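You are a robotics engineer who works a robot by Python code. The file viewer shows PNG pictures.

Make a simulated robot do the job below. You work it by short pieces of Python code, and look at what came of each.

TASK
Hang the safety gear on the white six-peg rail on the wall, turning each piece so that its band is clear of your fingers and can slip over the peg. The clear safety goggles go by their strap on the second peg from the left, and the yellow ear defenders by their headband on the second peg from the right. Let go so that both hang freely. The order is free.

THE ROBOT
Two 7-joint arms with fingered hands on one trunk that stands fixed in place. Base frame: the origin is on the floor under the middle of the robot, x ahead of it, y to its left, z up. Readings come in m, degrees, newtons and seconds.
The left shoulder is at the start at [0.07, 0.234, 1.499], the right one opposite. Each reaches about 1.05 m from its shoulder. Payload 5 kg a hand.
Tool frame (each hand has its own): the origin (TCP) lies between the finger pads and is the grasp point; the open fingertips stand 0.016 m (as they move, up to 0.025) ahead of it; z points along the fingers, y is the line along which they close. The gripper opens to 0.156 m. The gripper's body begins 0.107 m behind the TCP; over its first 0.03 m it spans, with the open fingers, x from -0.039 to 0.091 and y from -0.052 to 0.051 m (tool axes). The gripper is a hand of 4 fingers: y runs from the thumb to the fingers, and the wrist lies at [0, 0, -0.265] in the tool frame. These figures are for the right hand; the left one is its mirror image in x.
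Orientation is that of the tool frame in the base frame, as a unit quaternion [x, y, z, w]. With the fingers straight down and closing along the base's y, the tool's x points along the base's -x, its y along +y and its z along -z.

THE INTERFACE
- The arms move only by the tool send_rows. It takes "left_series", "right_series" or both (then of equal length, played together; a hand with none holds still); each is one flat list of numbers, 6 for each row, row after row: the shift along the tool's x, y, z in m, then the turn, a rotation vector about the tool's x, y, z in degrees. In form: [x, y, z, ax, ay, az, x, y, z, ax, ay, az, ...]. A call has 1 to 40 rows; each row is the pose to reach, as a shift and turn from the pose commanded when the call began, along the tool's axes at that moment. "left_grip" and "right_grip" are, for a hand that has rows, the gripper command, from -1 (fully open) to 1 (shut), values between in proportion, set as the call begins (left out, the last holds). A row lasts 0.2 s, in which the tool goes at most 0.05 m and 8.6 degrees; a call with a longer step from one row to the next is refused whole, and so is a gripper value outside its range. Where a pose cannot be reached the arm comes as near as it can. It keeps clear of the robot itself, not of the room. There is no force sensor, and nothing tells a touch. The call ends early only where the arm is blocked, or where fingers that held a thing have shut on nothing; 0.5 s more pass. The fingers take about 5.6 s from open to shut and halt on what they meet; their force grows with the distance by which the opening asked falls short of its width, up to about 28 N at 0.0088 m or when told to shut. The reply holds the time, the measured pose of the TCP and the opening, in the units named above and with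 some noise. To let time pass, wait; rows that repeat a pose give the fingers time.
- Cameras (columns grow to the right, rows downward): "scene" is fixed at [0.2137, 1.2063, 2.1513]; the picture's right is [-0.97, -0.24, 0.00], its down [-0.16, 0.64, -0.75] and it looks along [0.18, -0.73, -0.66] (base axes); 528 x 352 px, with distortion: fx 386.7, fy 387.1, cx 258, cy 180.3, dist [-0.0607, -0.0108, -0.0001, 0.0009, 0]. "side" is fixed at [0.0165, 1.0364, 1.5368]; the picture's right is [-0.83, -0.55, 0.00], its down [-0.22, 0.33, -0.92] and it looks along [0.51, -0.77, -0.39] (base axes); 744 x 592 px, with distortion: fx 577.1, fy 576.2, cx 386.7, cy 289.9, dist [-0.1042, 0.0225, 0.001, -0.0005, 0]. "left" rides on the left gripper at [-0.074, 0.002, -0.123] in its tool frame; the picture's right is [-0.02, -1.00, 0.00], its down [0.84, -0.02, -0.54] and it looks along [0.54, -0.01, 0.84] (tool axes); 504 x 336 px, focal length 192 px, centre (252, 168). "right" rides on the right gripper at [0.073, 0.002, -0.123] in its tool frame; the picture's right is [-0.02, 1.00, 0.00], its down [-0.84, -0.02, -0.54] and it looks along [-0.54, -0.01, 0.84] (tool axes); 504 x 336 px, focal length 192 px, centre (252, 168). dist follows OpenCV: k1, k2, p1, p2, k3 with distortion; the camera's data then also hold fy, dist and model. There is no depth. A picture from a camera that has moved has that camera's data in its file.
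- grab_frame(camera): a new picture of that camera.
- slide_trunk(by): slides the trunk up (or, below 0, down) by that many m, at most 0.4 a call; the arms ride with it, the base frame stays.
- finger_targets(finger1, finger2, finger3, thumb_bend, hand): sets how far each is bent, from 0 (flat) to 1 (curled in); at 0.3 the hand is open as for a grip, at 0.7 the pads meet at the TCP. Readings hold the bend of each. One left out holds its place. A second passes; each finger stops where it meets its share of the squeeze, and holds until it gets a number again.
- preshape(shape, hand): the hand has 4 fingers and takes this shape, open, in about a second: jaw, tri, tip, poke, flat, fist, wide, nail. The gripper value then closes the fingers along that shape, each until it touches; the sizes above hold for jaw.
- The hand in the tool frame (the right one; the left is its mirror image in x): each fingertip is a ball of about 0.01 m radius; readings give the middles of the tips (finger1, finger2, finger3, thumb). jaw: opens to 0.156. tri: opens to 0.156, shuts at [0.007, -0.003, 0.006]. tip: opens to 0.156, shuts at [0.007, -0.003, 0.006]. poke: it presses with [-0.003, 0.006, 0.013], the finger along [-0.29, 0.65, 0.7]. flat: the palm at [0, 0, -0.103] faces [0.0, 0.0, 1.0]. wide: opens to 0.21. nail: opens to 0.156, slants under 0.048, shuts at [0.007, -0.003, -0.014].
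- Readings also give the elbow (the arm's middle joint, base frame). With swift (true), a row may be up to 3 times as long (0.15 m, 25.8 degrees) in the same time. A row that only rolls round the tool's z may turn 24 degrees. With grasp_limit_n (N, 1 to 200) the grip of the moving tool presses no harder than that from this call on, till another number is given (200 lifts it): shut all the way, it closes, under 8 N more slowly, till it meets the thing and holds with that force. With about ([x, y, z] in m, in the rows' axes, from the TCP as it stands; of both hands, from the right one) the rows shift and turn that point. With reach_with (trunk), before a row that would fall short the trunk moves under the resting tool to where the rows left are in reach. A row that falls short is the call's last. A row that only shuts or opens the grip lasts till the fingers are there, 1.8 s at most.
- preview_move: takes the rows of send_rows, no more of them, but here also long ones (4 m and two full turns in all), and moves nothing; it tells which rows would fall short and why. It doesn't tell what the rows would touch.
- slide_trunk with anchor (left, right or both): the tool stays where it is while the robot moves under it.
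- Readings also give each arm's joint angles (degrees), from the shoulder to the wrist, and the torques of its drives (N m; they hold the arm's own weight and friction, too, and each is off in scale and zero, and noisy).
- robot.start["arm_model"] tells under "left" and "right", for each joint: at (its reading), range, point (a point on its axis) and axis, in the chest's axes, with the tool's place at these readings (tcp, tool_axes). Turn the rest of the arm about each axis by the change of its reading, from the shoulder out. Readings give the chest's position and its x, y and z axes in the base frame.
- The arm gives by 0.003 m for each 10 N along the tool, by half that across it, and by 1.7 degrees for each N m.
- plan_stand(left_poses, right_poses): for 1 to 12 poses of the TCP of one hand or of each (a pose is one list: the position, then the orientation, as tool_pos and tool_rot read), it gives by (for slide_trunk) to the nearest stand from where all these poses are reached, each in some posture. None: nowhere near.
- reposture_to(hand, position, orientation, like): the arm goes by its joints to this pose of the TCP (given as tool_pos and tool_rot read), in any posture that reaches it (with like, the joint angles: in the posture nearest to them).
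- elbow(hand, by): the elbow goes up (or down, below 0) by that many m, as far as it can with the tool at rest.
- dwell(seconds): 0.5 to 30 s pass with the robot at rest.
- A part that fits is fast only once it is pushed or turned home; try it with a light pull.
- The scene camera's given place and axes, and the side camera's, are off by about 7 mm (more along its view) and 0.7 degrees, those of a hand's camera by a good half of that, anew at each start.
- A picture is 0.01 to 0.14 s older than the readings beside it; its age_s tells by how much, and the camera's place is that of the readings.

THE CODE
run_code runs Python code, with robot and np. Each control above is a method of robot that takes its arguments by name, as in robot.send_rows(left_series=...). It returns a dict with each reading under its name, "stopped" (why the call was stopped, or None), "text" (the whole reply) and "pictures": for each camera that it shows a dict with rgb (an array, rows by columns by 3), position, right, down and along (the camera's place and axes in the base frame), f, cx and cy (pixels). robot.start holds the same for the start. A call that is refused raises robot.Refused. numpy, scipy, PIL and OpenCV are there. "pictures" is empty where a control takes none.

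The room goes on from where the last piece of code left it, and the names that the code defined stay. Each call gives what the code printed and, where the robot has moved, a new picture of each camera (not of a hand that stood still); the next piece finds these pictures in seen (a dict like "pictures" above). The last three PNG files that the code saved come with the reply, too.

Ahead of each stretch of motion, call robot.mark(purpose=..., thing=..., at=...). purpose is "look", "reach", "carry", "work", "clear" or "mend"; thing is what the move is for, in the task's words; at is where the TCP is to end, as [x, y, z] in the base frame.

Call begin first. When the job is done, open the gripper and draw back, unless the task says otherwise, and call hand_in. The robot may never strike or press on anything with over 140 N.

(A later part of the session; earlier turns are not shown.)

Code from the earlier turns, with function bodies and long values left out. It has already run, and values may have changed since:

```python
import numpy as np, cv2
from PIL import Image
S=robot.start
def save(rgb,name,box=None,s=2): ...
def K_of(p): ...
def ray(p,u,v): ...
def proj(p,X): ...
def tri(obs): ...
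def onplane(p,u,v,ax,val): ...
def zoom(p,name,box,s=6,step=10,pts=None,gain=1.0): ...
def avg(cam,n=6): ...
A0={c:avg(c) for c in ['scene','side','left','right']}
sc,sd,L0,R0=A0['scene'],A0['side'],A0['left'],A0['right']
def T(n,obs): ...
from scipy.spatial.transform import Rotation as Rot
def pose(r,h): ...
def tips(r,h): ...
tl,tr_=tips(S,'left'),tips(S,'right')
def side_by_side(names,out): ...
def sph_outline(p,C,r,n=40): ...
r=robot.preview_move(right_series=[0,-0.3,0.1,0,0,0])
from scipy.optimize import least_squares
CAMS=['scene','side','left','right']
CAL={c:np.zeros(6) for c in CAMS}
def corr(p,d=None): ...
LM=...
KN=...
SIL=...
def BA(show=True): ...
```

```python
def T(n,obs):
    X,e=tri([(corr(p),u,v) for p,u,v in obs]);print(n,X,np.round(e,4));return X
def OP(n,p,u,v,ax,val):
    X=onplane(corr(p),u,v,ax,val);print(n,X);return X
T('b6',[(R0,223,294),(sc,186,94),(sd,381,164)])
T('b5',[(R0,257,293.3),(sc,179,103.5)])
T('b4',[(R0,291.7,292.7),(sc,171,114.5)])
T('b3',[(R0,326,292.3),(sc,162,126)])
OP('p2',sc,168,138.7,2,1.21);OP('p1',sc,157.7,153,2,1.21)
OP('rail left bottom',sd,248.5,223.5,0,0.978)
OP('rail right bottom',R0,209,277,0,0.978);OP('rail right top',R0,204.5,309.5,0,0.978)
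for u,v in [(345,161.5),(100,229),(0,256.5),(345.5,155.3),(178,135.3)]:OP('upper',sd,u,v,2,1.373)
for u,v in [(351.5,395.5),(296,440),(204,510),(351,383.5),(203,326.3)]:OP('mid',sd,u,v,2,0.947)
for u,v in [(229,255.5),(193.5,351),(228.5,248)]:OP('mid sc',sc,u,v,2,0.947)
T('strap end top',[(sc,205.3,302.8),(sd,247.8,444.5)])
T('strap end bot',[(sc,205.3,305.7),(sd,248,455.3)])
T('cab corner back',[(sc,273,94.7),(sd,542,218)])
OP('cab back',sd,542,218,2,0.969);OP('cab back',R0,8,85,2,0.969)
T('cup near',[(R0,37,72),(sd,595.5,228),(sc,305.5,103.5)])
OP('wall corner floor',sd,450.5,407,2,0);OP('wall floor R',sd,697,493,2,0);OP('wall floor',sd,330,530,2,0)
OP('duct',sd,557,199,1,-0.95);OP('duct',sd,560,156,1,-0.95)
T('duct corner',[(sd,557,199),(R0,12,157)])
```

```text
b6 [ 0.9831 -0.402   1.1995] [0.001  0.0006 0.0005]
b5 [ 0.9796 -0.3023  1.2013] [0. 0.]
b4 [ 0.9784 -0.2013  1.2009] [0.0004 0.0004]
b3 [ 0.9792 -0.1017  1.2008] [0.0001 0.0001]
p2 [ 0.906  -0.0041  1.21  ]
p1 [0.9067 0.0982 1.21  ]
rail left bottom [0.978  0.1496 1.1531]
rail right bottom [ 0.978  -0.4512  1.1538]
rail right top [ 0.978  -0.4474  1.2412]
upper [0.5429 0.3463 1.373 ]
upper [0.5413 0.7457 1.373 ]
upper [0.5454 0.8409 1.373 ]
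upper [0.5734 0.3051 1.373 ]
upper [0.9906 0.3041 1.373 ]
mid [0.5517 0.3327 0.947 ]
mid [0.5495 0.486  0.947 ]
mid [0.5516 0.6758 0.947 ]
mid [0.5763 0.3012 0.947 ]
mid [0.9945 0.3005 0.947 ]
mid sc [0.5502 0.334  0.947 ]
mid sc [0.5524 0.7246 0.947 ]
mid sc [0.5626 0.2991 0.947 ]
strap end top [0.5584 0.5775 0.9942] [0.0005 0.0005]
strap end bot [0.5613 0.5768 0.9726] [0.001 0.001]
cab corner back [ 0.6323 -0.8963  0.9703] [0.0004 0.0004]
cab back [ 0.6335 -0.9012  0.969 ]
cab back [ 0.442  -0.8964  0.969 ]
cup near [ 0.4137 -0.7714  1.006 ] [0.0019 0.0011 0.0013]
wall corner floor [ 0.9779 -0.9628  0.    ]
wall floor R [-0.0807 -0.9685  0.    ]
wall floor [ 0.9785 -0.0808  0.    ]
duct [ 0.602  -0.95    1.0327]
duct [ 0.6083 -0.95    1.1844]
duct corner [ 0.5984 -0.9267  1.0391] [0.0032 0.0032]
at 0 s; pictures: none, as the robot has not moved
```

```python
OP('far cup sc',sc,311.7,99.3,2,1.003);OP('far cup sd',sd,610.5,225.5,2,1.003)
OP('near cup sc',sc,305.5,103.5,2,1.003);OP('near cup sd',sd,595.8,228,2,1.003)
OP('far wire band',sd,631,229.5,2,1.0056)
for u,v in [(609.5,234.5),(620,240),(630,241.5),(638,241),(642,237.5),(637,231.5)]:OP('band top',sd,u,v,2,0.997)
for u,v in [(314,107),(320,111),(326,110.5),(329.5,107.5),(327,103),(323,101)]:OP('band top sc',sc,u,v,2,0.997)
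print('goggles')
T('hl front top',[(sc,187.5,316.5),(sd,203.8,451)])
for z in [1.015,1.02,1.025]:
    print(z)
    print(np.array([onplane(corr(sd),u,v,2,z)[:2] for u,v in [(148,431),(160,442),(173,447),(190,450),(210,452)]]).ravel())
    print(np.array([onplane(corr(sc),u,v,2,z)[:2] for u,v in [(163,311),(170,316),(180,317.3),(190,316.3),(198,313.5)]]).ravel())
    print(np.array([onplane(corr(sd),u,v,2,z)[:2] for u,v in [(165.5,415),(177,424),(190,430),(210,433),(233,436)]]).ravel())
    print(np.array([onplane(corr(sc),u,v,2,z)[:2] for u,v in [(167,303.8),(174,306.3),(182,307),(192,305.3),(202,302.7)]]).ravel())
AM=S['arm_model']
def fk(h,q):
    m=AM[h];R=np.eye(3);t=np.zeros(3);pts=[];axs=[]
    for i in range(7):
        p=R@np.array(m['point'][i])+t;a=R@np.array(m['axis'][i]);a/=np.linalg.norm(a)
        pts.append(p);axs.append(a)
        Ri=Rot.from_rotvec(a*np.radians(q[i]-m['at'][i])).as_matrix()
        R=Ri@R;t=Ri@(t-p)+p
    return R@np.array(m['tcp'])+t,R@Rot.from_matrix(np.array(m['tool_axes']).T).as_matrix(),np.array(pts),np.array(axs)
def jac(p,pts,axs): return np.vstack([np.cross(axs,p-pts).T,axs.T])
def ik(h,P,R,q0,cz,it=60,elb=None):
    q=np.array(q0,float);rg=np.array(AM[h]['range']);Pc=np.array(P)-[0,0,cz];Rm=R.as_matrix()
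    for k in range(it):
        p,Rr,pts,axs=fk(h,q)
        e=np.concatenate([Pc-p,Rot.from_matrix(Rm@Rr.T).as_rotvec()*.3])
        if np.linalg.norm(e)<1e-4:break
        J=jac(p,pts,axs);J[3:]*=.3
        free=np.ones(7)
        for _ in range(3):
            Jf=J*free;dq=Jf.T@np.linalg.solve(Jf@Jf.T+1e-4*np.eye(6),e)
            dq=np.degrees(dq);dq*=min(1,15/(np.abs(dq).max()+1e-9))
            bad=((q<=rg[:,0]+1e-6)&(dq<0))|((q>=rg[:,1]-1e-6)&(dq>0))
            if not bad.any():break
            free[bad]=0
        q=np.clip(q+dq,rg[:,0],rg[:,1])
    p,Rr,pts,axs=fk(h,q)
    return q,np.linalg.norm(e),pts+[0,0,cz]
for h in['left','right']:
    p,R,pts,ax=fk(h,S[h+'_joint angles']);print(p,np.linalg.norm(pts[3]-pts[1]),np.linalg.norm(pts[5]-pts[3]))
    p,R,pts,ax=fk(h,np.zeros(7));print(p,R,pts,ax)
```

```text
far cup sc [ 0.3864 -0.8348  1.003 ]
far cup sd [ 0.3826 -0.8365  1.003 ]
near cup sc [ 0.4153 -0.7781  1.003 ]
near cup sd [ 0.4155 -0.7795  1.003 ]
far wire band [ 0.3151 -0.8229  1.0056]
band top [ 0.3657 -0.7563  0.997 ]
band top [ 0.3251 -0.7196  0.997 ]
band top [ 0.296  -0.7231  0.997 ]
band top [ 0.2763 -0.743   0.997 ]
band top [ 0.2728 -0.7867  0.997 ]
band top [ 0.2989 -0.8422  0.997 ]
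band top sc [ 0.3629 -0.7602  0.997 ]
band top sc [ 0.3241 -0.724   0.997 ]
band top sc [ 0.2913 -0.7373  0.997 ]
band top sc [ 0.275 -0.775  0.997]
band top sc [ 0.2942 -0.8228  0.997 ]
band top sc [ 0.3196 -0.8407  0.997 ]
goggles
hl front top [0.5965 0.6345 0.9975] [0.0055 0.0055]
1.015
[0.6817 0.6589 0.6455 0.6646 0.6208 0.6608 0.5957 0.651  0.5692 0.6376]
[0.6768 0.6497 0.6475 0.6609 0.6143 0.6574 0.5842 0.6463 0.5625 0.6308]
[0.6936 0.6183 0.6602 0.6226 0.6324 0.6209 0.6025 0.6085 0.5695 0.594 ]
[0.6745 0.622  0.6483 0.625  0.6216 0.6211 0.5918 0.6074 0.5629 0.5905]
1.02
[0.6753 0.6625 0.6395 0.6681 0.6151 0.6644 0.5902 0.6547 0.5639 0.6414]
[0.6747 0.6522 0.6456 0.6633 0.6125 0.6598 0.5826 0.6488 0.5609 0.6334]
[0.6871 0.6222 0.6541 0.6265 0.6265 0.6248 0.5969 0.6126 0.5642 0.5981]
[0.6724 0.6246 0.6464 0.6276 0.6199 0.6237 0.5902 0.6101 0.5614 0.5932]
1.025
[0.669  0.666  0.6335 0.6716 0.6093 0.6679 0.5846 0.6583 0.5586 0.6451]
[0.6727 0.6546 0.6437 0.6657 0.6108 0.6622 0.581  0.6513 0.5594 0.6359]
[0.6806 0.6262 0.6479 0.6305 0.6206 0.6287 0.5913 0.6166 0.5589 0.6023]
[0.6704 0.6271 0.6445 0.6302 0.6181 0.6263 0.5885 0.6127 0.5599 0.5959]
[ 0.528   0.0814 -0.1374] 0.3529020266238638 0.4240946108543553
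[ 0.07    0.3013 -1.0385] [[ 0.      1.      0.0001]
 [ 1.     -0.     -0.0003]
 [-0.0003  0.0001 -1.    ]] [[ 0.0698  0.1572  0.0001]
 [ 0.0698  0.2338  0.0001]
 [ 0.0698  0.2338 -0.1053]
 [ 0.1026  0.2337 -0.3513]
 [ 0.0699  0.2337 -0.4865]
 [ 0.0699  0.3014 -0.7739]
 [ 0.0699  0.3014 -0.8289]] [[ 0.     -1.      0.0001]
 [ 1.      0.      0.0001]
 [-0.0001  0.0002  1.    ]
 [ 0.     -1.      0.0002]
 [-0.0001  0.0002  1.    ]
 [ 0.0001 -1.      0.0002]
 [-0.0001  0.0003  1.    ]]
[ 0.4356 -0.3099 -0.1481] 0.35290857227457745 0.4243904255573761
[ 0.0699 -0.3015 -1.0384] [[ 0.0001  1.      0.0002]
 [ 1.     -0.0001 -0.0001]
 [-0.0001  0.0002 -1.    ]] [[ 0.0698 -0.1568  0.0001]
 [ 0.0698 -0.2334  0.0001]
 [ 0.0698 -0.2335 -0.1053]
 [ 0.1026 -0.2335 -0.3513]
 [ 0.0698 -0.2335 -0.4866]
 [ 0.0698 -0.3014 -0.7738]
 [ 0.0698 -0.3014 -0.8288]] [[ 0.     -1.      0.0001]
 [-1.      0.     -0.0001]
 [ 0.0001 -0.0002 -1.    ]
 [ 0.     -1.      0.0001]
 [ 0.0001 -0.0001 -1.    ]
 [-0.     -1.      0.0001]
 [ 0.0002 -0.0001 -1.    ]]
at 0 s; pictures: none, as the robot has not moved
```

```python
from scipy.interpolate import CubicSpline, PchipInterpolator
from scipy.spatial.transform import RotationSpline, Slerp
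def RZX(z,x):
    z=np.array(z,float);z/=np.linalg.norm(z);x=np.array(x,float);x-=z*(x@z);x/=np.linalg.norm(x)
    return Rot.from_matrix(np.stack([x,np.cross(z,x),z],1))
def path(wps,v=0.04,w=7.0,ramp=3,nmin=2,N=None):
    P=np.array([p for p,_ in wps],float);Rs=Rot.concatenate([r for _,r in wps])
    seg=[max(np.linalg.norm(P[i+1]-P[i])/v,np.degrees((Rs[i].inv()*Rs[i+1]).magnitude())/w,1e-3) for i in range(len(P)-1)]
    t=np.concatenate([[0],np.cumsum(seg)])
    fp=PchipInterpolator(t,P)
    Q=Rs.as_quat()
    for i in range(1,len(Q)):
        if Q[i]@Q[i-1]<0:Q[i]*=-1
    fq=PchipInterpolator(t,Q);fr=lambda s:Rot.from_quat(fq(s))
    ts=np.linspace(0,t[-1],600);ps=fp(ts);rs=fr(ts)
    c=np.maximum(np.linalg.norm(np.diff(ps,axis=0),axis=1)/v,np.degrees((rs[:-1].inv()*rs[1:]).magnitude())/w)
    c=np.concatenate([[0],np.cumsum(c+1e-9)]);n=nmin
    def prof(n): return np.array([min(1,(i+1)/(ramp+.5),(n-i)/(ramp+.5)) for i in range(n)])
    while prof(n).sum()<c[-1]:n+=1
    if N: n=max(n,N)
    s=np.cumsum(prof(n));s=s/s[-1]*c[-1];tt=np.interp(s,c,ts)
    return [(fp(a),fr(a)) for a in tt]
CMD={h:pose(S,h) for h in['left','right']}
LAST=S
def rows(h,pl):
    p0,R0_=CMD[h];out=[]
    for p,R in pl: out+=list(R0_.inv().apply(p-p0))+list(np.degrees((R0_.inv()*R).as_rotvec()))
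    return [float(round(a,5)) for a in out]
def show(r,hs=('left','right')):
    print('stopped',r['stopped'],'clock',r.get('clock'),'chest',r.get('chest position'))
    for h in hs:
        if h+'_tool_pos' in r:
            p,R=pose(r,h)
            print(h,p,'err mm',np.round((p-CMD[h][0])*1000,1),'deg',np.round(np.degrees((R*CMD[h][1].inv()).as_rotvec()),1),'gap',r[h+'_finger_gap'],'bend',r[h+'_bend'],'\n q',r[h+'_joint angles'],'elbow',r[h+'_elbow'],'\n tq',r[h+'_joint torques'],'\n tips',r[h+'_fingertips'])
def go(left=None,right=None,**kw):
    global LAST
    d={}
    if left:d['left_series']=rows('left',left)
    if right:d['right_series']=rows('right',right)
    r=robot.send_rows(**d,**kw);LAST={**LAST,**r}
    if left:CMD['left']=left[-1]
    if right:CMD['right']=right[-1]
    show(r,[h for h,x in(('left',left),('right',right)) if x])
    if r['stopped']:print(r['text'])
    return r
def sim(h,pl,q0,cz,every=3):
    q=np.array(q0,float);out=[]
    for i,(p,R) in enumerate(pl):
        q,e,pts=ik(h,p,R,q,cz);out.append((q,pts))
        if every and(i%every==0 or i==len(pl)-1):print(i,np.round(p,3),np.round(q),round(e,4),'elb',np.round(pts[3],3),'wr',np.round(pts[5],3))
    return out
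cz=1.33
a=np.radians(27);bE=np.array([-np.cos(a),np.sin(a),0]);cE=np.array([.40,-.806,1.0])
p0,r0=CMD['right'];p0=p0+[0,0,cz-1.498]
for sgn in[1,-1]:
    print('option',sgn)
    RG=RZX([0,0,-1],sgn*bE)
    o=sim('right',path([(p0,r0),(cE+[0,0.02,.14],RG),(cE,RG)]),S['right_joint angles'],cz,6)
    RH=RZX([1,0,0],[0,0,sgn])
    o=sim('right',path([(cE,RG),(cE+[0,.01,.1],RG),([.82,-.302,1.11],RH),([.92,-.302,1.11],RH)]),o[-1][0],cz)
    print(np.degrees((RG.inv()*RH).magnitude()))
```

```text
option 1
0 [ 0.434 -0.321  1.182] [  8. 108.   2. 122. -70.  89. 121.] 0.0 elb [ 0.087 -0.568  1.441] wr [ 0.433 -0.322  1.447]
6 [ 0.418 -0.527  1.179] [ 40. 118. -41. 108. -69.  86. 102.] 0.0 elb [-0.006 -0.553  1.459] wr [ 0.417 -0.527  1.443]
12 [ 0.401 -0.753  1.155] [ 36. 113. -48.  75. -70.  86.  85.] 0.0 elb [ 0.02  -0.567  1.435] wr [ 0.401 -0.753  1.42 ]
18 [ 0.4   -0.806  1.   ] [ 33. 102. -59.  64. -69.  73.  79.] 0.0001 elb [ 0.058 -0.583  1.379] wr [ 0.4   -0.806  1.265]
0 [ 0.4   -0.805  1.011] [ 34. 103. -58.  64. -69.  74.  79.] 0.0 elb [ 0.055 -0.582  1.383] wr [ 0.4   -0.805  1.276]
3 [ 0.401 -0.791  1.101] [ 35. 108. -51.  68. -71.  82.  81.] 0.0 elb [ 0.038 -0.576  1.41 ] wr [ 0.4   -0.792  1.365]
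6 [ 0.436 -0.7    1.105] [ 39. 108. -55.  74. -58.  83.  98.] 0.0 elb [ 0.033 -0.576  1.406] wr [ 0.412 -0.762  1.362]
9 [ 0.469 -0.635  1.107] [ 43. 108. -62.  79. -43.  77. 111.] 0.0 elb [ 0.024 -0.576  1.402] wr [ 0.408 -0.748  1.338]
12 [ 0.5   -0.58   1.108] [ 47. 111. -71.  88. -27.  66. 119.] 0.0 elb [ 0.008 -0.573  1.402] wr [ 0.394 -0.726  1.302]
15 [ 0.532 -0.529  1.108] [ 52. 112. -82.  99. -11.  52. 123.] 0.0 elb [-0.009 -0.57   1.398] wr [ 0.378 -0.685  1.256]
18 [ 0.568 -0.479  1.109] [ 61. 113. -94. 112.   8.  34. 119.] 0.0 elb [-0.023 -0.57   1.379] wr [ 0.368 -0.621  1.208]
21 [ 0.612 -0.425  1.109] [  92.  111. -121.  125.   43.   13.   92.] 0.0 elb [-0.03  -0.571  1.309] wr [ 0.376 -0.532  1.164]
24 [ 0.674 -0.364  1.11 ] [ 101.   97. -123.  128.  140.   25.   17.] 0.0 elb [ 0.061 -0.586  1.31 ] wr [ 0.416 -0.418  1.129]
27 [ 0.775 -0.308  1.11 ] [  99.   68. -122.  116.  153.   51.   29.] 0.0 elb [ 0.229 -0.548  1.339] wr [ 0.511 -0.314  1.111]
30 [ 0.886 -0.302  1.11 ] [  96.   52. -119.   94.  157.   47.   34.] 0.0 elb [ 0.309 -0.492  1.339] wr [ 0.622 -0.302  1.11 ]
32 [ 0.92  -0.302  1.11 ] [  94.   47. -118.   87.  157.   44.   36.] 0.0 elb [ 0.329 -0.473  1.335] wr [ 0.655 -0.302  1.11 ]
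160.9973052054312
option -1
0 [ 0.434 -0.317  1.182] [  7. 108.   3. 122. -70.  89. 119.] 0.0 elb [ 0.089 -0.567  1.443] wr [ 0.433 -0.318  1.447]
6 [ 0.425 -0.43   1.182] [ 38. 111. -32. 116. -71.  90.  65.] 0.0 elb [ 0.022 -0.567  1.435] wr [ 0.424 -0.431  1.446]
12 [ 0.417 -0.531  1.179] [ 46. 115. -44. 107. -72.  89.   9.] 0.0 elb [-0.007 -0.56   1.438] wr [ 0.416 -0.531  1.444]
18 [ 0.408 -0.638  1.173] [ 49. 115. -50.  94. -74.  90. -47.] 0.0 elb [-0.009 -0.563  1.427] wr [ 0.408 -0.639  1.437]
24 [ 0.4   -0.796  1.106] [ 47. 105. -56.  67. -78.  87. -98.] 0.0 elb [ 0.035 -0.58   1.387] wr [ 0.4   -0.795  1.371]
28 [ 0.4   -0.806  1.   ] [  45.  101.  -67.   64.  -73.   75. -101.] 0.0 elb [ 0.053 -0.584  1.365] wr [ 0.4   -0.806  1.265]
0 [ 0.4   -0.805  1.011] [  45.  101.  -66.   64.  -74.   76. -100.] 0.0 elb [ 0.05  -0.584  1.368] wr [ 0.4   -0.805  1.276]
3 [ 0.401 -0.791  1.101] [ 48. 105. -57.  68. -77.  86. -98.] 0.0 elb [ 0.034 -0.58   1.387] wr [ 0.4   -0.792  1.365]
6 [ 0.436 -0.7    1.105] [ 50. 105. -61.  73. -64.  86. -80.] 0.0 elb [ 0.03  -0.58   1.384] wr [ 0.413 -0.762  1.362]
9 [ 0.469 -0.635  1.107] [ 53. 107. -68.  79. -48.  80. -67.] 0.0 elb [ 0.021 -0.579  1.383] wr [ 0.409 -0.748  1.338]
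12 [ 0.5   -0.58   1.108] [ 56. 109. -77.  87. -32.  68. -58.] 0.0 elb [ 0.004 -0.576  1.384] wr [ 0.394 -0.726  1.301]
15 [ 0.532 -0.529  1.108] [ 60. 112. -87.  98. -16.  52. -54.] 0.0 elb [-0.015 -0.572  1.382] wr [ 0.378 -0.685  1.256]
18 [ 0.568 -0.479  1.109] [ 68. 112. -99. 111.   3.  34. -58.] 0.0 elb [-0.028 -0.571  1.365] wr [ 0.368 -0.622  1.208]
21 [ 0.612 -0.425  1.109] [  98.  112. -126.  124.   35.   12.  -81.] 0.0 elb [-0.034 -0.569  1.297] wr [ 0.376 -0.532  1.164]
24 [ 0.674 -0.364  1.11 ] [ 102.   97. -123.  128.  140.   25. -162.] 0.0 elb [ 0.061 -0.586  1.31 ] wr [ 0.416 -0.418  1.129]
27 [ 0.775 -0.308  1.11 ] [  99.   68. -123.  116.  153.   51. -151.] 0.0 elb [ 0.229 -0.548  1.339] wr [ 0.511 -0.314  1.111]
30 [ 0.886 -0.302  1.11 ] [  96.   52. -119.   94.  157.   47. -146.] 0.0 elb [ 0.31  -0.492  1.339] wr [ 0.622 -0.302  1.11 ]
32 [ 0.92  -0.302  1.11 ] [  94.   47. -118.   87.  157.   44. -144.] 0.0 elb [ 0.329 -0.472  1.335] wr [ 0.655 -0.302  1.11 ]
160.9973052054312
at 0 s; pictures: none, as the robot has not moved
```

```python
cz=1.498
p0,r0=CMD['right']
RG=RZX([0,0,-1],bE)
o=sim('right',path([(p0,r0),(cE+[0,0.02,.14],RG),(cE,RG)]),S['right_joint angles'],cz,6)
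qg=o[-1][0]
RH=RZX([1,0,0],[0,0,1])
o=sim('right',path([(cE,RG),(cE+[0,.01,.1],RG),([.82,-.302,1.11],RH),([.92,-.302,1.11],RH)]),qg,cz)
def postures(h,P,R,cz,n=60,seed=0):
    rg=np.array(AM[h]['range']);rs=np.random.RandomState(seed);out=[]
    for i in range(n):
        q,e,pts=ik(h,P,R,rs.uniform(rg[:,0],rg[:,1])*.8,cz,it=80)
        if e<1e-3:out.append((q,pts))
    out.sort(key=lambda a:(np.sign(a[0][5]),a[1][3][2]))
    for q,pts in out:print(np.round(q),np.round(pts[3],3))
    return out
_=postures('right',[.85,-.302,1.11],RH,cz)
```

```text
0 [ 0.434 -0.322  1.35 ] [  8. 108.   2. 122. -70.  89. 121.] 0.0 elb [ 0.087 -0.568  1.609] wr [ 0.433 -0.322  1.615]
6 [ 0.417 -0.534  1.322] [ 40. 118. -44. 108. -70.  83. 101.] 0.0 elb [-0.006 -0.554  1.626] wr [ 0.416 -0.534  1.587]
12 [ 0.402 -0.741  1.211] [ 37. 110. -59.  79. -70.  74.  86.] 0.0 elb [ 0.027 -0.573  1.583] wr [ 0.402 -0.741  1.476]
18 [ 0.4   -0.806  1.011] [ 32.  89. -69.  54. -66.  60.  75.] 0.0 elb [ 0.097 -0.584  1.475] wr [ 0.4   -0.806  1.276]
19 [ 0.4   -0.806  1.   ] [ 31.  88. -70.  53. -66.  59.  74.] 0.0 elb [ 0.101 -0.584  1.468] wr [ 0.4   -0.806  1.265]
0 [ 0.4   -0.805  1.011] [ 32.  89. -69.  54. -66.  60.  75.] 0.0 elb [ 0.097 -0.584  1.475] wr [ 0.4   -0.805  1.276]
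3 [ 0.401 -0.791  1.101] [ 34.  99. -66.  65. -68.  66.  80.] 0.0 elb [ 0.067 -0.585  1.527] wr [ 0.4   -0.792  1.365]
6 [ 0.436 -0.7    1.105] [ 36.  99. -68.  71. -55.  67.  93.] 0.0 elb [ 0.064 -0.585  1.528] wr [ 0.412 -0.762  1.362]
9 [ 0.469 -0.635  1.107] [ 36.  99. -74.  75. -37.  62. 100.] 0.0 elb [ 0.062 -0.585  1.525] wr [ 0.408 -0.748  1.338]
12 [ 0.5   -0.58   1.108] [ 37. 100. -81.  82. -17.  54. 103.] 0.0 elb [ 0.057 -0.585  1.524] wr [ 0.394 -0.726  1.302]
15 [ 0.532 -0.529  1.108] [ 40. 100. -88.  91.   6.  45.  99.] 0.0 elb [ 0.053 -0.585  1.519] wr [ 0.378 -0.685  1.256]
18 [ 0.568 -0.479  1.109] [ 45.  98. -96. 103.  36.  36.  85.] 0.0 elb [ 0.057 -0.586  1.506] wr [ 0.368 -0.621  1.208]
21 [ 0.612 -0.425  1.109] [  51.   92. -100.  112.   77.   34.   59.] 0.0 elb [ 0.083 -0.586  1.48 ] wr [ 0.376 -0.532  1.164]
24 [ 0.674 -0.364  1.11 ] [ 53.  79. -98. 112. 112.  43.  40.] 0.0001 elb [ 0.148 -0.572  1.434] wr [ 0.416 -0.418  1.129]
27 [ 0.775 -0.308  1.11 ] [ 55.  59. -92.  99. 130.  52.  36.] 0.0 elb [ 0.238 -0.519  1.378] wr [ 0.511 -0.314  1.111]
30 [ 0.886 -0.302  1.11 ] [ 58.  45. -89.  77. 131.  44.  39.] 0.0 elb [ 0.301 -0.459  1.356] wr [ 0.622 -0.302  1.11 ]
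32 [ 0.92  -0.302  1.11 ] [ 59.  40. -89.  69. 130.  40.  41.] 0.0 elb [ 0.32  -0.434  1.35 ] wr [ 0.655 -0.302  1.11 ]
[10. -1.  2. 83. 33. -4. 56.] [ 0.162 -0.231  1.157]
[10.  0.  1. 82. 23. -2. 67.] [ 0.162 -0.234  1.157]
[10.  0.  0. 80. 15. -0. 76.] [ 0.163 -0.235  1.158]
[10. -3.  5. 85. 44. -7. 43.] [ 0.163 -0.22   1.158]
[ 12. -10.  15.  86.  57. -15.  21.] [ 0.173 -0.179  1.165]
[ 13. -12.  17.  87.  58. -17.  18.] [ 0.176 -0.17   1.168]
[ 14. -15.  21.  87.  58. -20.  13.] [ 0.183 -0.153  1.174]
[ 15. -16.  22.  87.  59. -21.  12.] [ 0.185 -0.149  1.175]
[ 15. -16.  23.  87.  59. -21.  12.] [ 0.185 -0.148  1.176]
[  11.   21.   -5.   75. -164.   -5.  -85.] [ 0.167 -0.354  1.181]
[ 16. -18.  26.  87.  59. -24.   9.] [ 0.191 -0.136  1.181]
[ 17. -20.  28.  87.  59. -25.   7.] [ 0.195 -0.129  1.185]
[ 17. -20.  28.  87.  58. -25.   7.] [ 0.196 -0.127  1.186]
[ 18. -22.  31.  87.  58. -27.   4.] [ 0.202 -0.117  1.192]
[  15.   28.  -20.   69. -121.  -14. -116.] [ 0.18  -0.391  1.202]
[  16.   30.  -23.   69. -116.  -16. -118.] [ 0.183 -0.398  1.207]
[  17.   32.  -27.   68. -110.  -19. -121.] [ 0.188 -0.408  1.215]
[  19.   35.  -32.   68. -104.  -21. -123.] [ 0.194 -0.419  1.225]
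[  35.   45.  -64.   68.  -80.  -35. -124.] [ 0.234 -0.462  1.286]
[  38.   46.  -69.   68.  -78.  -36. -123.] [ 0.241 -0.466  1.295]
[  55.   48.  -97.   69.  -64.  -45. -119.] [ 0.279 -0.475  1.347]
[  64.   47. -111.   69.  -58.  -50. -115.] [ 0.298 -0.472  1.373]
[  73.   45. -125.   70.  -52.  -54. -112.] [ 0.32  -0.463  1.4  ]
[ 86. -23. 134.  81.  20. -68. -50.] [ 0.4   -0.118  1.453]
[ 86. -23. 135.  81.  20. -68. -50.] [ 0.401 -0.12   1.455]
[ 89. -20. 139.  81.  17. -69. -53.] [ 0.407 -0.135  1.465]
[ 90. -18. 141.  80.  15. -70. -55.] [ 0.41  -0.144  1.47 ]
[10. -0.  0. 77. -3.  3. 93.] [ 0.165 -0.233  1.158]
[ 10.  -1.   1.  76. -11.   4. 100.] [ 0.166 -0.23   1.159]
[ 11.  -3.   6.  72. -35.   8. 121.] [ 0.171 -0.215  1.161]
[ 15. -13.  22.  68. -71.  19. 141.] [ 0.189 -0.165  1.173]
[ 15. -13.  22.  68. -71.  19. 141.] [ 0.189 -0.164  1.173]
[ 15. -13.  22.  68. -71.  19. 141.] [ 0.189 -0.164  1.173]
[ 10.  19.  -4.  81. 163.   1. -53.] [ 0.162 -0.348  1.178]
[ 10.  19.  -4.  81. 161.   1. -51.] [ 0.162 -0.348  1.178]
[ 10.  19.  -4.  81. 161.   1. -51.] [ 0.162 -0.349  1.178]
[ 10.  20.  -5.  82. 153.   2. -43.] [ 0.162 -0.35   1.178]
[ 10.  20.  -6.  83. 147.   4. -36.] [ 0.162 -0.353  1.179]
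[ 18. -18.  31.  68. -82.  24. 144.] [ 0.201 -0.139  1.184]
[ 19. -20.  34.  68. -85.  26. 145.] [ 0.206 -0.131  1.189]
[ 13.  27. -16.  86. 125.  13.  -6.] [ 0.169 -0.387  1.196]
[ 21. -23.  40.  68. -91.  29. 145.] [ 0.215 -0.116  1.199]
[ 17.  35. -29.  87. 121.  21.   8.] [ 0.185 -0.423  1.224]
[ 27.  44. -46.  86. 123.  31.  19.] [ 0.212 -0.458  1.267]
[ 40.  49. -66.  86. 127.  39.  28.] [ 0.244 -0.477  1.311]
[ 42.  49. -69.  86. 127.  40.  30.] [ 0.249 -0.479  1.318]
[ 47.  50. -75.  86. 129.  42.  32.] [ 0.258 -0.481  1.331]
[  71.   47. -110.   85.  138.   53.   45.] [ 0.314 -0.47   1.402]
at 0 s; pictures: none, as the robot has not moved
```

```python
p0,r0=CMD['right']
pre=cE+0.035*bE+[0,0.015,0.15]
pl=path([(p0,r0),([.40,-.58,1.29],Slerp([0,1],Rot.concatenate([r0,RG]))(.55)),(pre,RG)],v=.045)
print(len(pl),robot.preview_move(right_series=rows('right',pl))['text'])
robot.mark(purpose='reach',thing='yellow ear defenders',at=[float(x) for x in cE])
r=go(right=pl)
def snap(c,n=6):
    p=avg(c,n);p['cam']=c;return p
R1=snap('right')
zoom(R1,'a.png',(150,0,360,170),s=7,gain=1.7)
```

```text
15 every row is in reach
right fingertips at the last pose, as now bent (base frame): [[0.389, -0.688, 1.144], [0.429, -0.708, 1.144], [0.35, -0.863, 1.145], [0.31, -0.843, 1.145]]
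stopped None clock 3.6 chest [0.0001, 0.0001, 1.4991]
right [ 0.3689 -0.7756  1.1515] err mm [ 0.1 -0.5  1.5] deg [0.2 0.3 0.2] gap 0.1557 bend [0.3, 0.3, 0.3, 0.3] 
 q [33.4, 109.1, -66.7, 74.7, -64.1, 65.7, 80.4] elbow [0.0358, -0.5756, 1.5786] 
 tq [7.17, 29.69, 12.96, -5.37, 1.19, -0.01, 0.01] 
 tips [[0.0225, 0.0867, 0.0054], [-0.0219, 0.0869, 0.0058], [-0.0221, -0.087, 0.0054], [0.0211, -0.0878, 0.0056]]
at 4 s; pictures: scene, right, side, a.png
```

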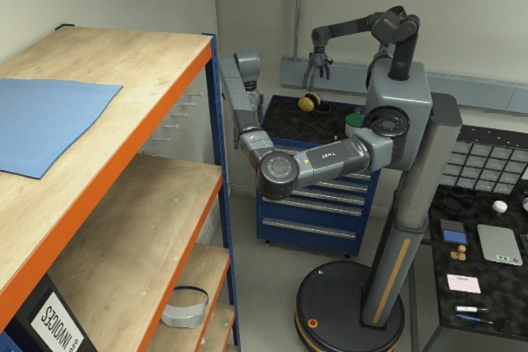

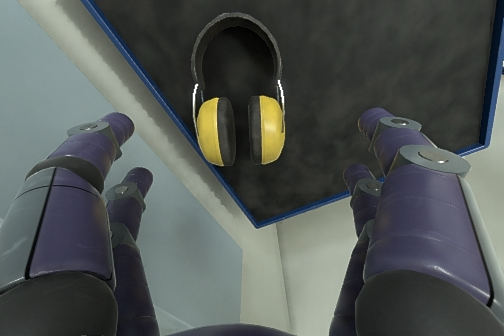

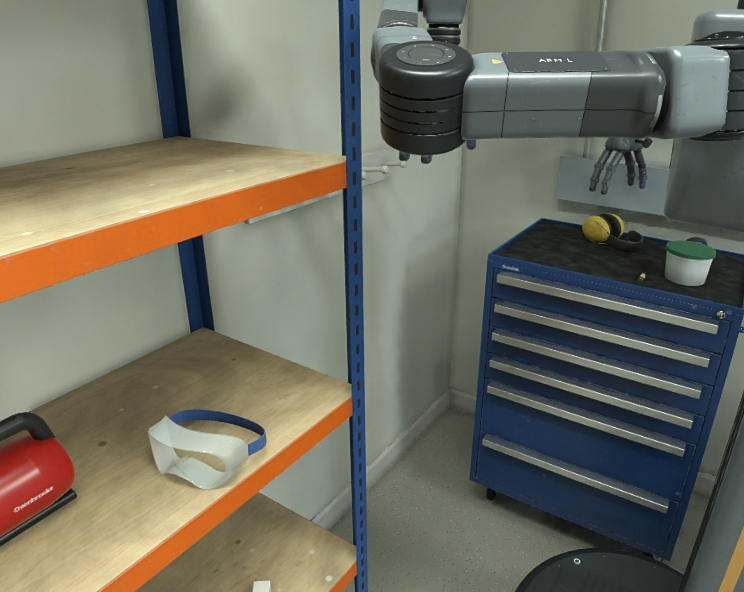

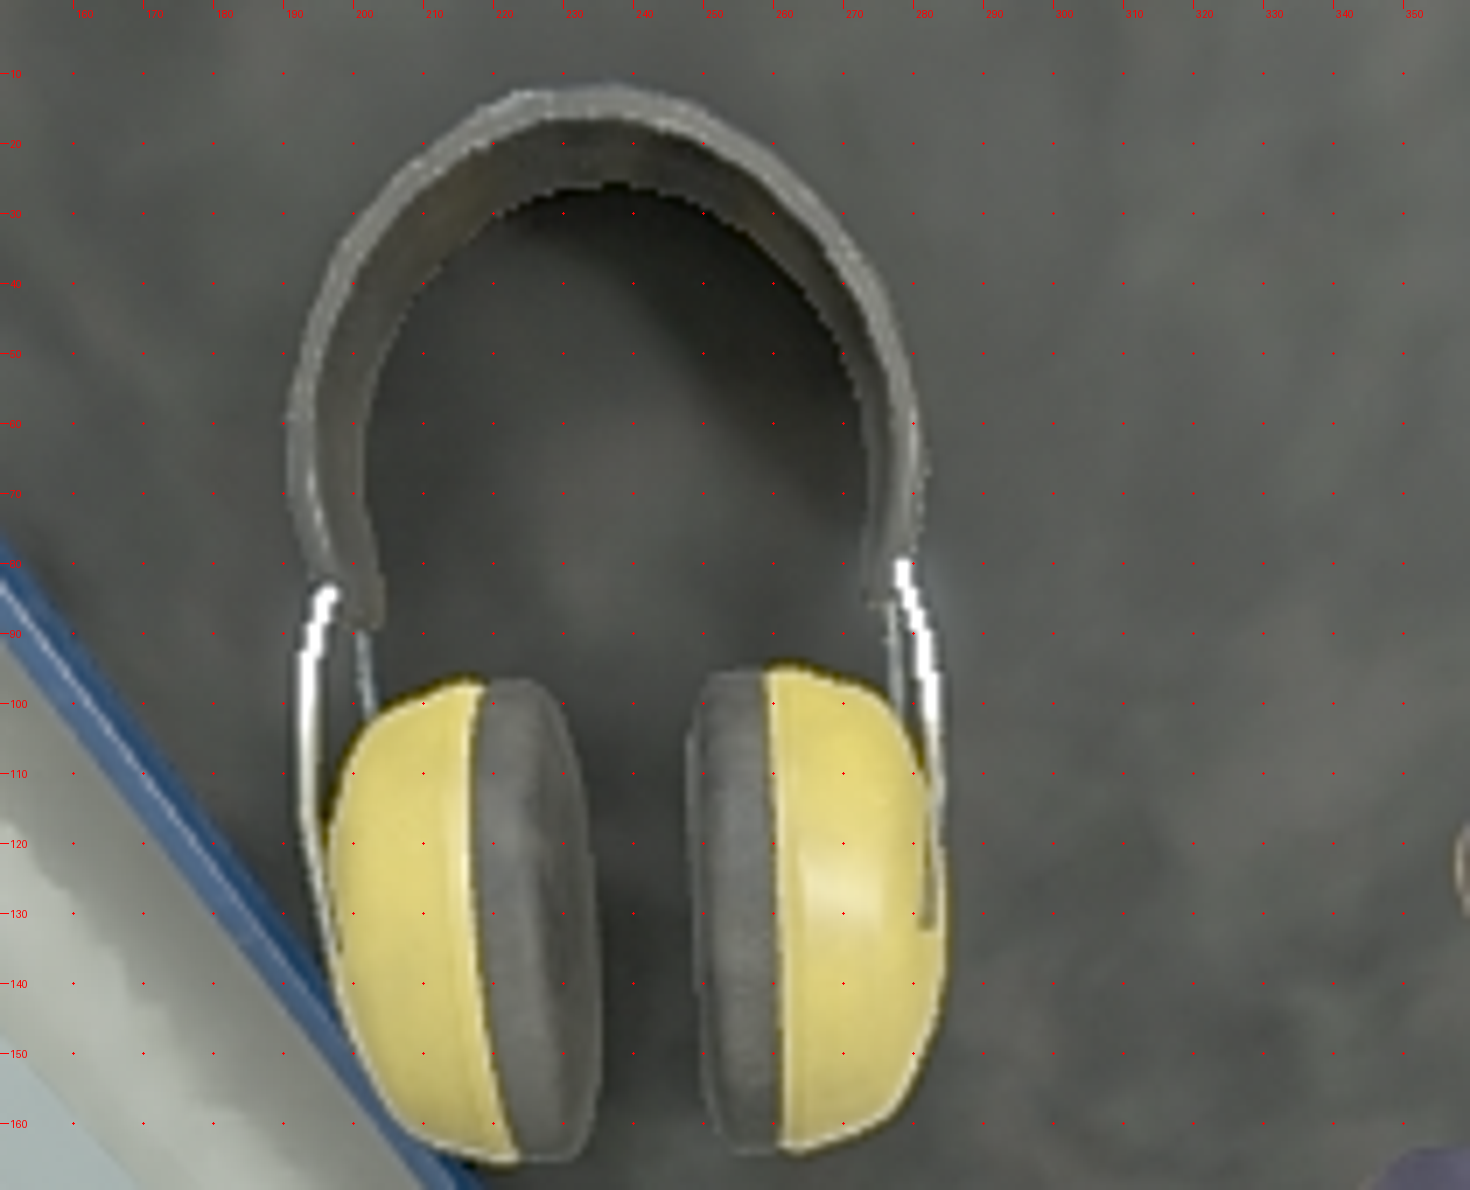

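```python
sd1=snap('side');sc1=snap('scene')
T('wire',[(R0,35.5,75.5),(sd,594.7,220.3),(R1,282.2,132)])
T('wireb',[(R0,42,43),(sd,609.5,234.5),(R1,278.4,79.5)])
T('wireb low',[(R0,53.5,46.5),(R1,276.5,85.5)])
T('wireb far',[(sd,631,229.5),(R1,196.3,83.3)])
zc=1.003
A=[OP('cup',R1,u,v,2,zc) for u,v in [(218.5,97),(223.5,165.5),(259,95),(261,164),(196,131),(285,130)]]
cc=np.mean(A[:4],0);print(cc,np.linalg.norm(A[0]-A[1]),np.linalg.norm(A[4]-A[5]),(A[4]+A[5])/2)
d=(A[0]+A[2]-A[1]-A[3]);print(np.degrees(np.arctan2(d[1],-d[0])))
ap=OP('apex in top',R1,235.5,16.3,2,0.995);OP('apex in bottom',R1,237,26,2,0.962);d=ap-cc;print(np.degrees(np.arctan2(d[1],-d[0])),np.linalg.norm(d))
t1=tips(r,'right')
zoom(R1,'a.png',(100,140,504,336),s=3.6,step=20,gain=1.3)
zoom(sd1,'b.png',(560,130,700,260),s=8,pts=proj(corr(sd1),t1),gain=1.3)
zoom(sc1,'c.png',(270,10,380,125),s=9,pts=proj(corr(sc1),t1),gain=1.3)
```

```text
wire [ 0.4152 -0.7486  1.0359] [0.0002 0.0002 0.0001]
wireb [ 0.3603 -0.727   1.0063] [0.0005 0.0006 0.0008]
wireb low [ 0.3689 -0.7305  0.9816] [0.0027 0.0027]
wireb far [ 0.3157 -0.8211  1.006 ] [0.0009 0.0009]
cup [ 0.3442 -0.806   1.003 ]
cup [ 0.439 -0.858  1.003]
cup [ 0.3671 -0.757   1.003 ]
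cup [ 0.4651 -0.8023  1.003 ]
cup [ 0.3693 -0.8616  1.003 ]
cup [ 0.4288 -0.7452  1.003 ]
[ 0.4038 -0.8058  1.003 ] 0.1081351493901297 0.130759974990399 [ 0.3991 -0.8034  1.003 ]
26.78953930247371
apex in top [ 0.2805 -0.743   0.995 ]
apex in bottom [ 0.2863 -0.7468  0.962 ]
26.972778149532957 0.1386348442782275
at 4 s; pictures: a.png, b.png, c.png
```

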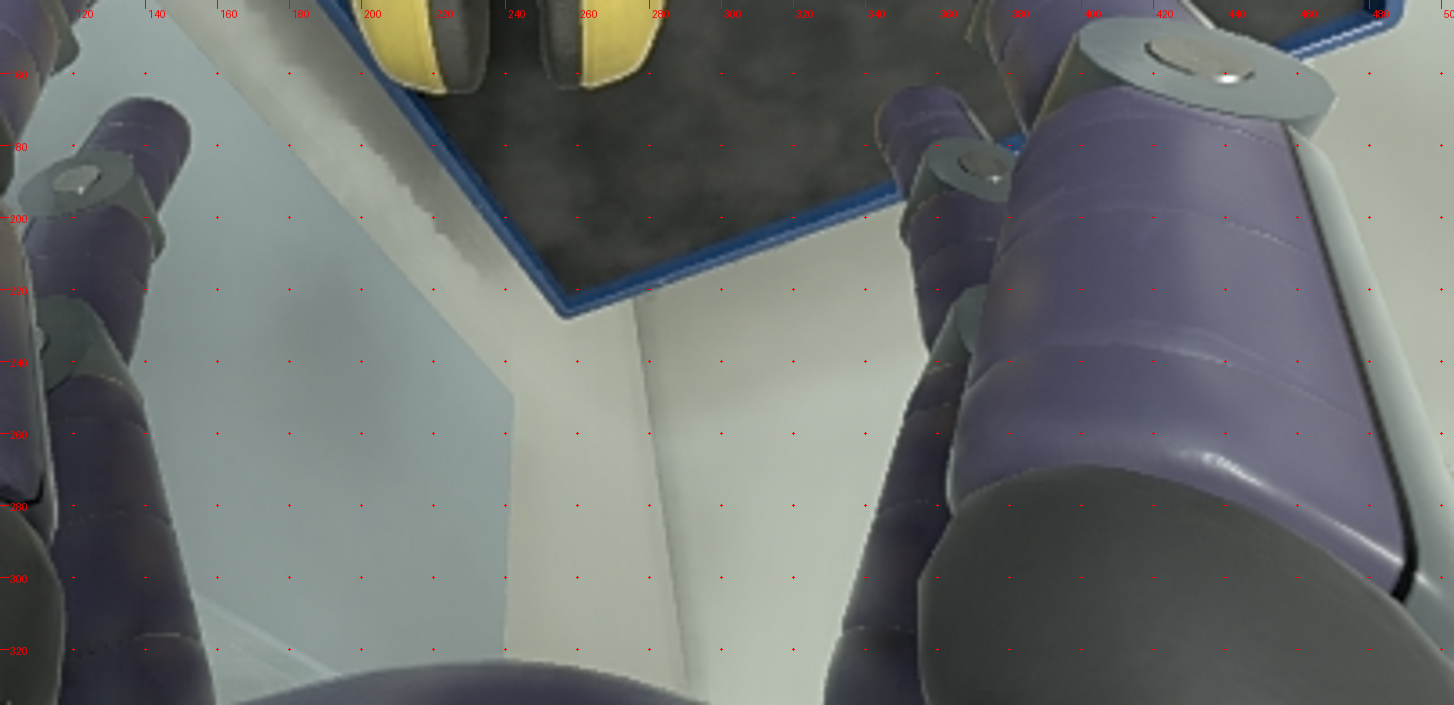

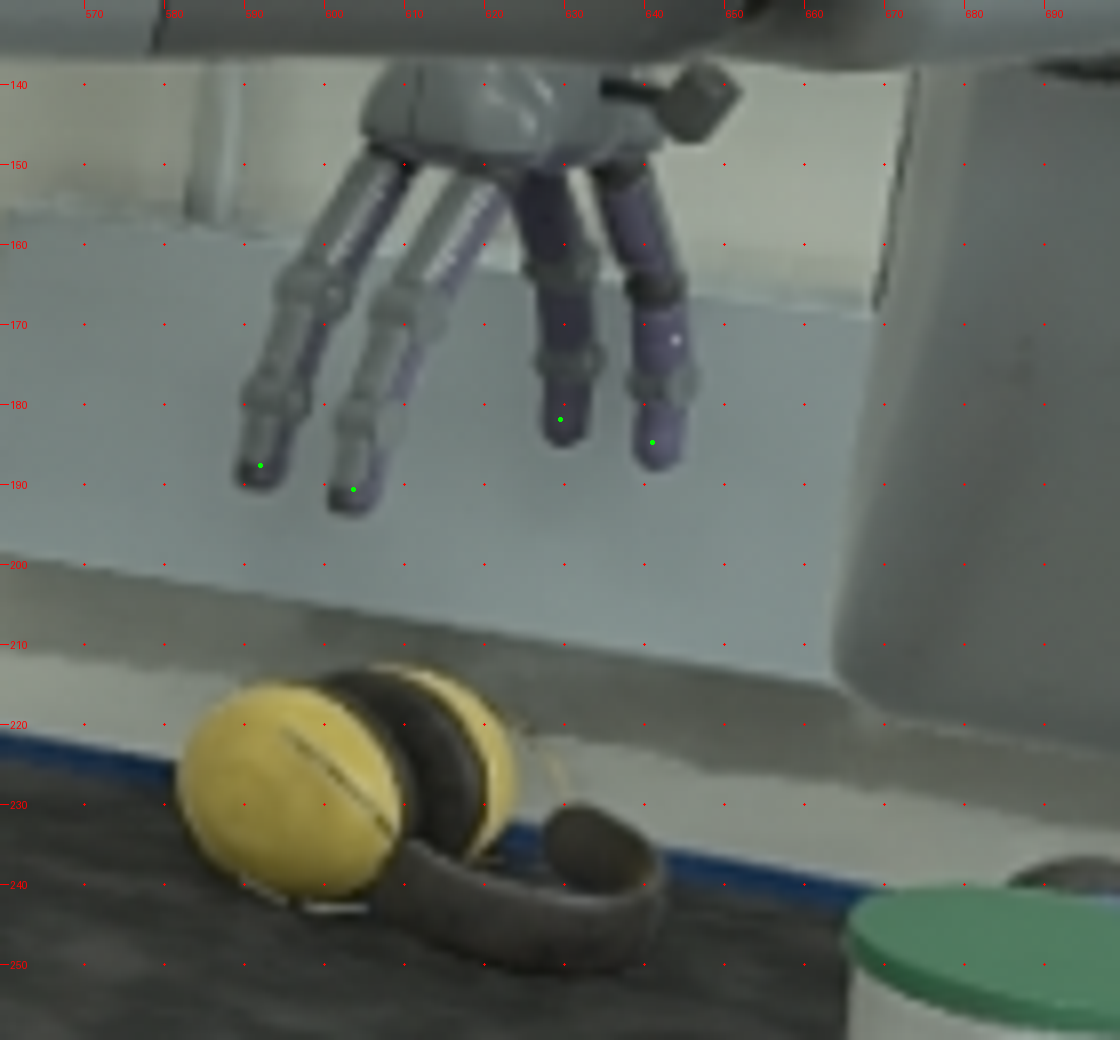

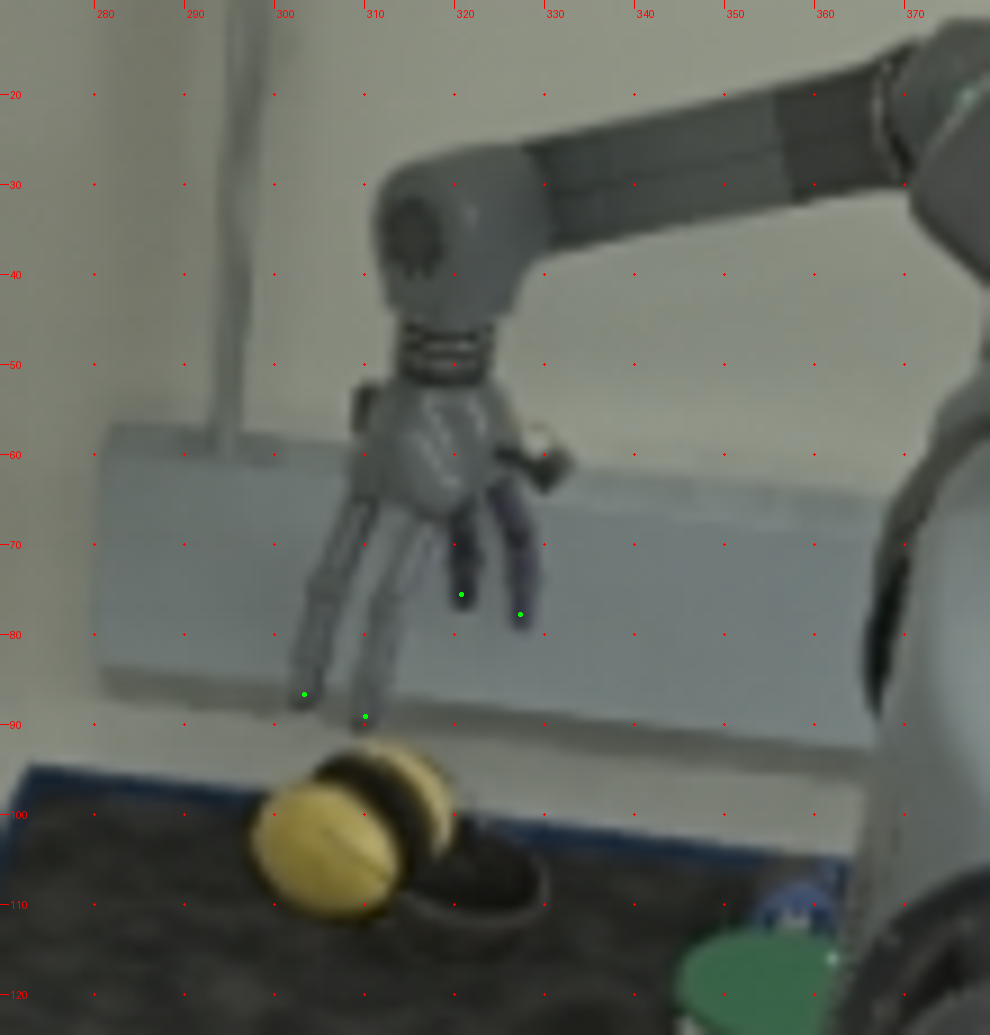

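```python
D=T('duct corner',[(sd,557,199),(R0,12,157),(R1,242.5,249.5),(sc1,280.3,83.3)])
gE=np.array([.403,-.8045,1.007])
ymin=gE[1]-.088*np.cos(a)-.022*np.sin(a)-.014
print('finger ymin',ymin)
assert ymin-D[1]>0.008
p0,r0=CMD['right']
pl=path([(p0,r0),(gE+[0,0.001,.068],RG),(gE,RG)],v=.03,ramp=2)
print(len(pl),robot.preview_move(right_series=rows('right',pl))['text'])
robot.mark(purpose='reach',thing='yellow ear defenders',at=[float(x) for x in gE])
r=go(right=pl)
R2=snap('right');sd2=snap('side')
zoom(R2,'a.png',(0,0,504,336),s=2.5,step=40,gain=1.5)
zoom(sd2,'b.png',(560,160,700,270),s=8,gain=1.3)
```

```text
duct corner [ 0.5925 -0.9082  1.0473] [0.0048 0.0048 0.0021 0.0015]
finger ymin -0.9068963651228464
Traceback (most recent call last):
  File "code17", line 6, in <module>
    assert ymin-D[1]>0.008
           ^^^^^^^^^^^^^^^
AssertionError
at 4 s; pictures: none, as the robot has not moved
```

```python
def zim(p,box,s,step=10,gain=1.,pts=None,stretch=False):
    import io
    rgb=np.asarray(p['rgb'],float)
    if stretch:
        c=rgb[box[1]:box[3],box[0]:box[2]];lo,hi=np.percentile(c,[2,99.5]);rgb=np.clip((rgb-lo)/(hi-lo),0,1)*255
    b=io.BytesIO();b.name='x.bmp';zoom(rgb,b,box,s,step,pts,gain);b.seek(0);return Image.open(b).copy()
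def cat(ims,out):
    o=Image.new('RGB',(sum(i.width for i in ims),max(i.height for i in ims)));x=0
    for i in ims:o.paste(i,(x,0));x+=i.width
    o.save(out)
cat([zim(sd,(545,145,590,215),10,stretch=True),zim(R0,(0,120,45,190),10,stretch=True),zim(sc1,(268,45,313,115),10,stretch=True)],'a.png')
cat([zim(R1,(140,220,300,336),8,stretch=True)],'b.png')
zoom(R1,'c.png',(0,0,260,260),s=4.5,step=20,gain=1.2)
```

```text
at 4 s; pictures: a.png, b.png, c.png
```

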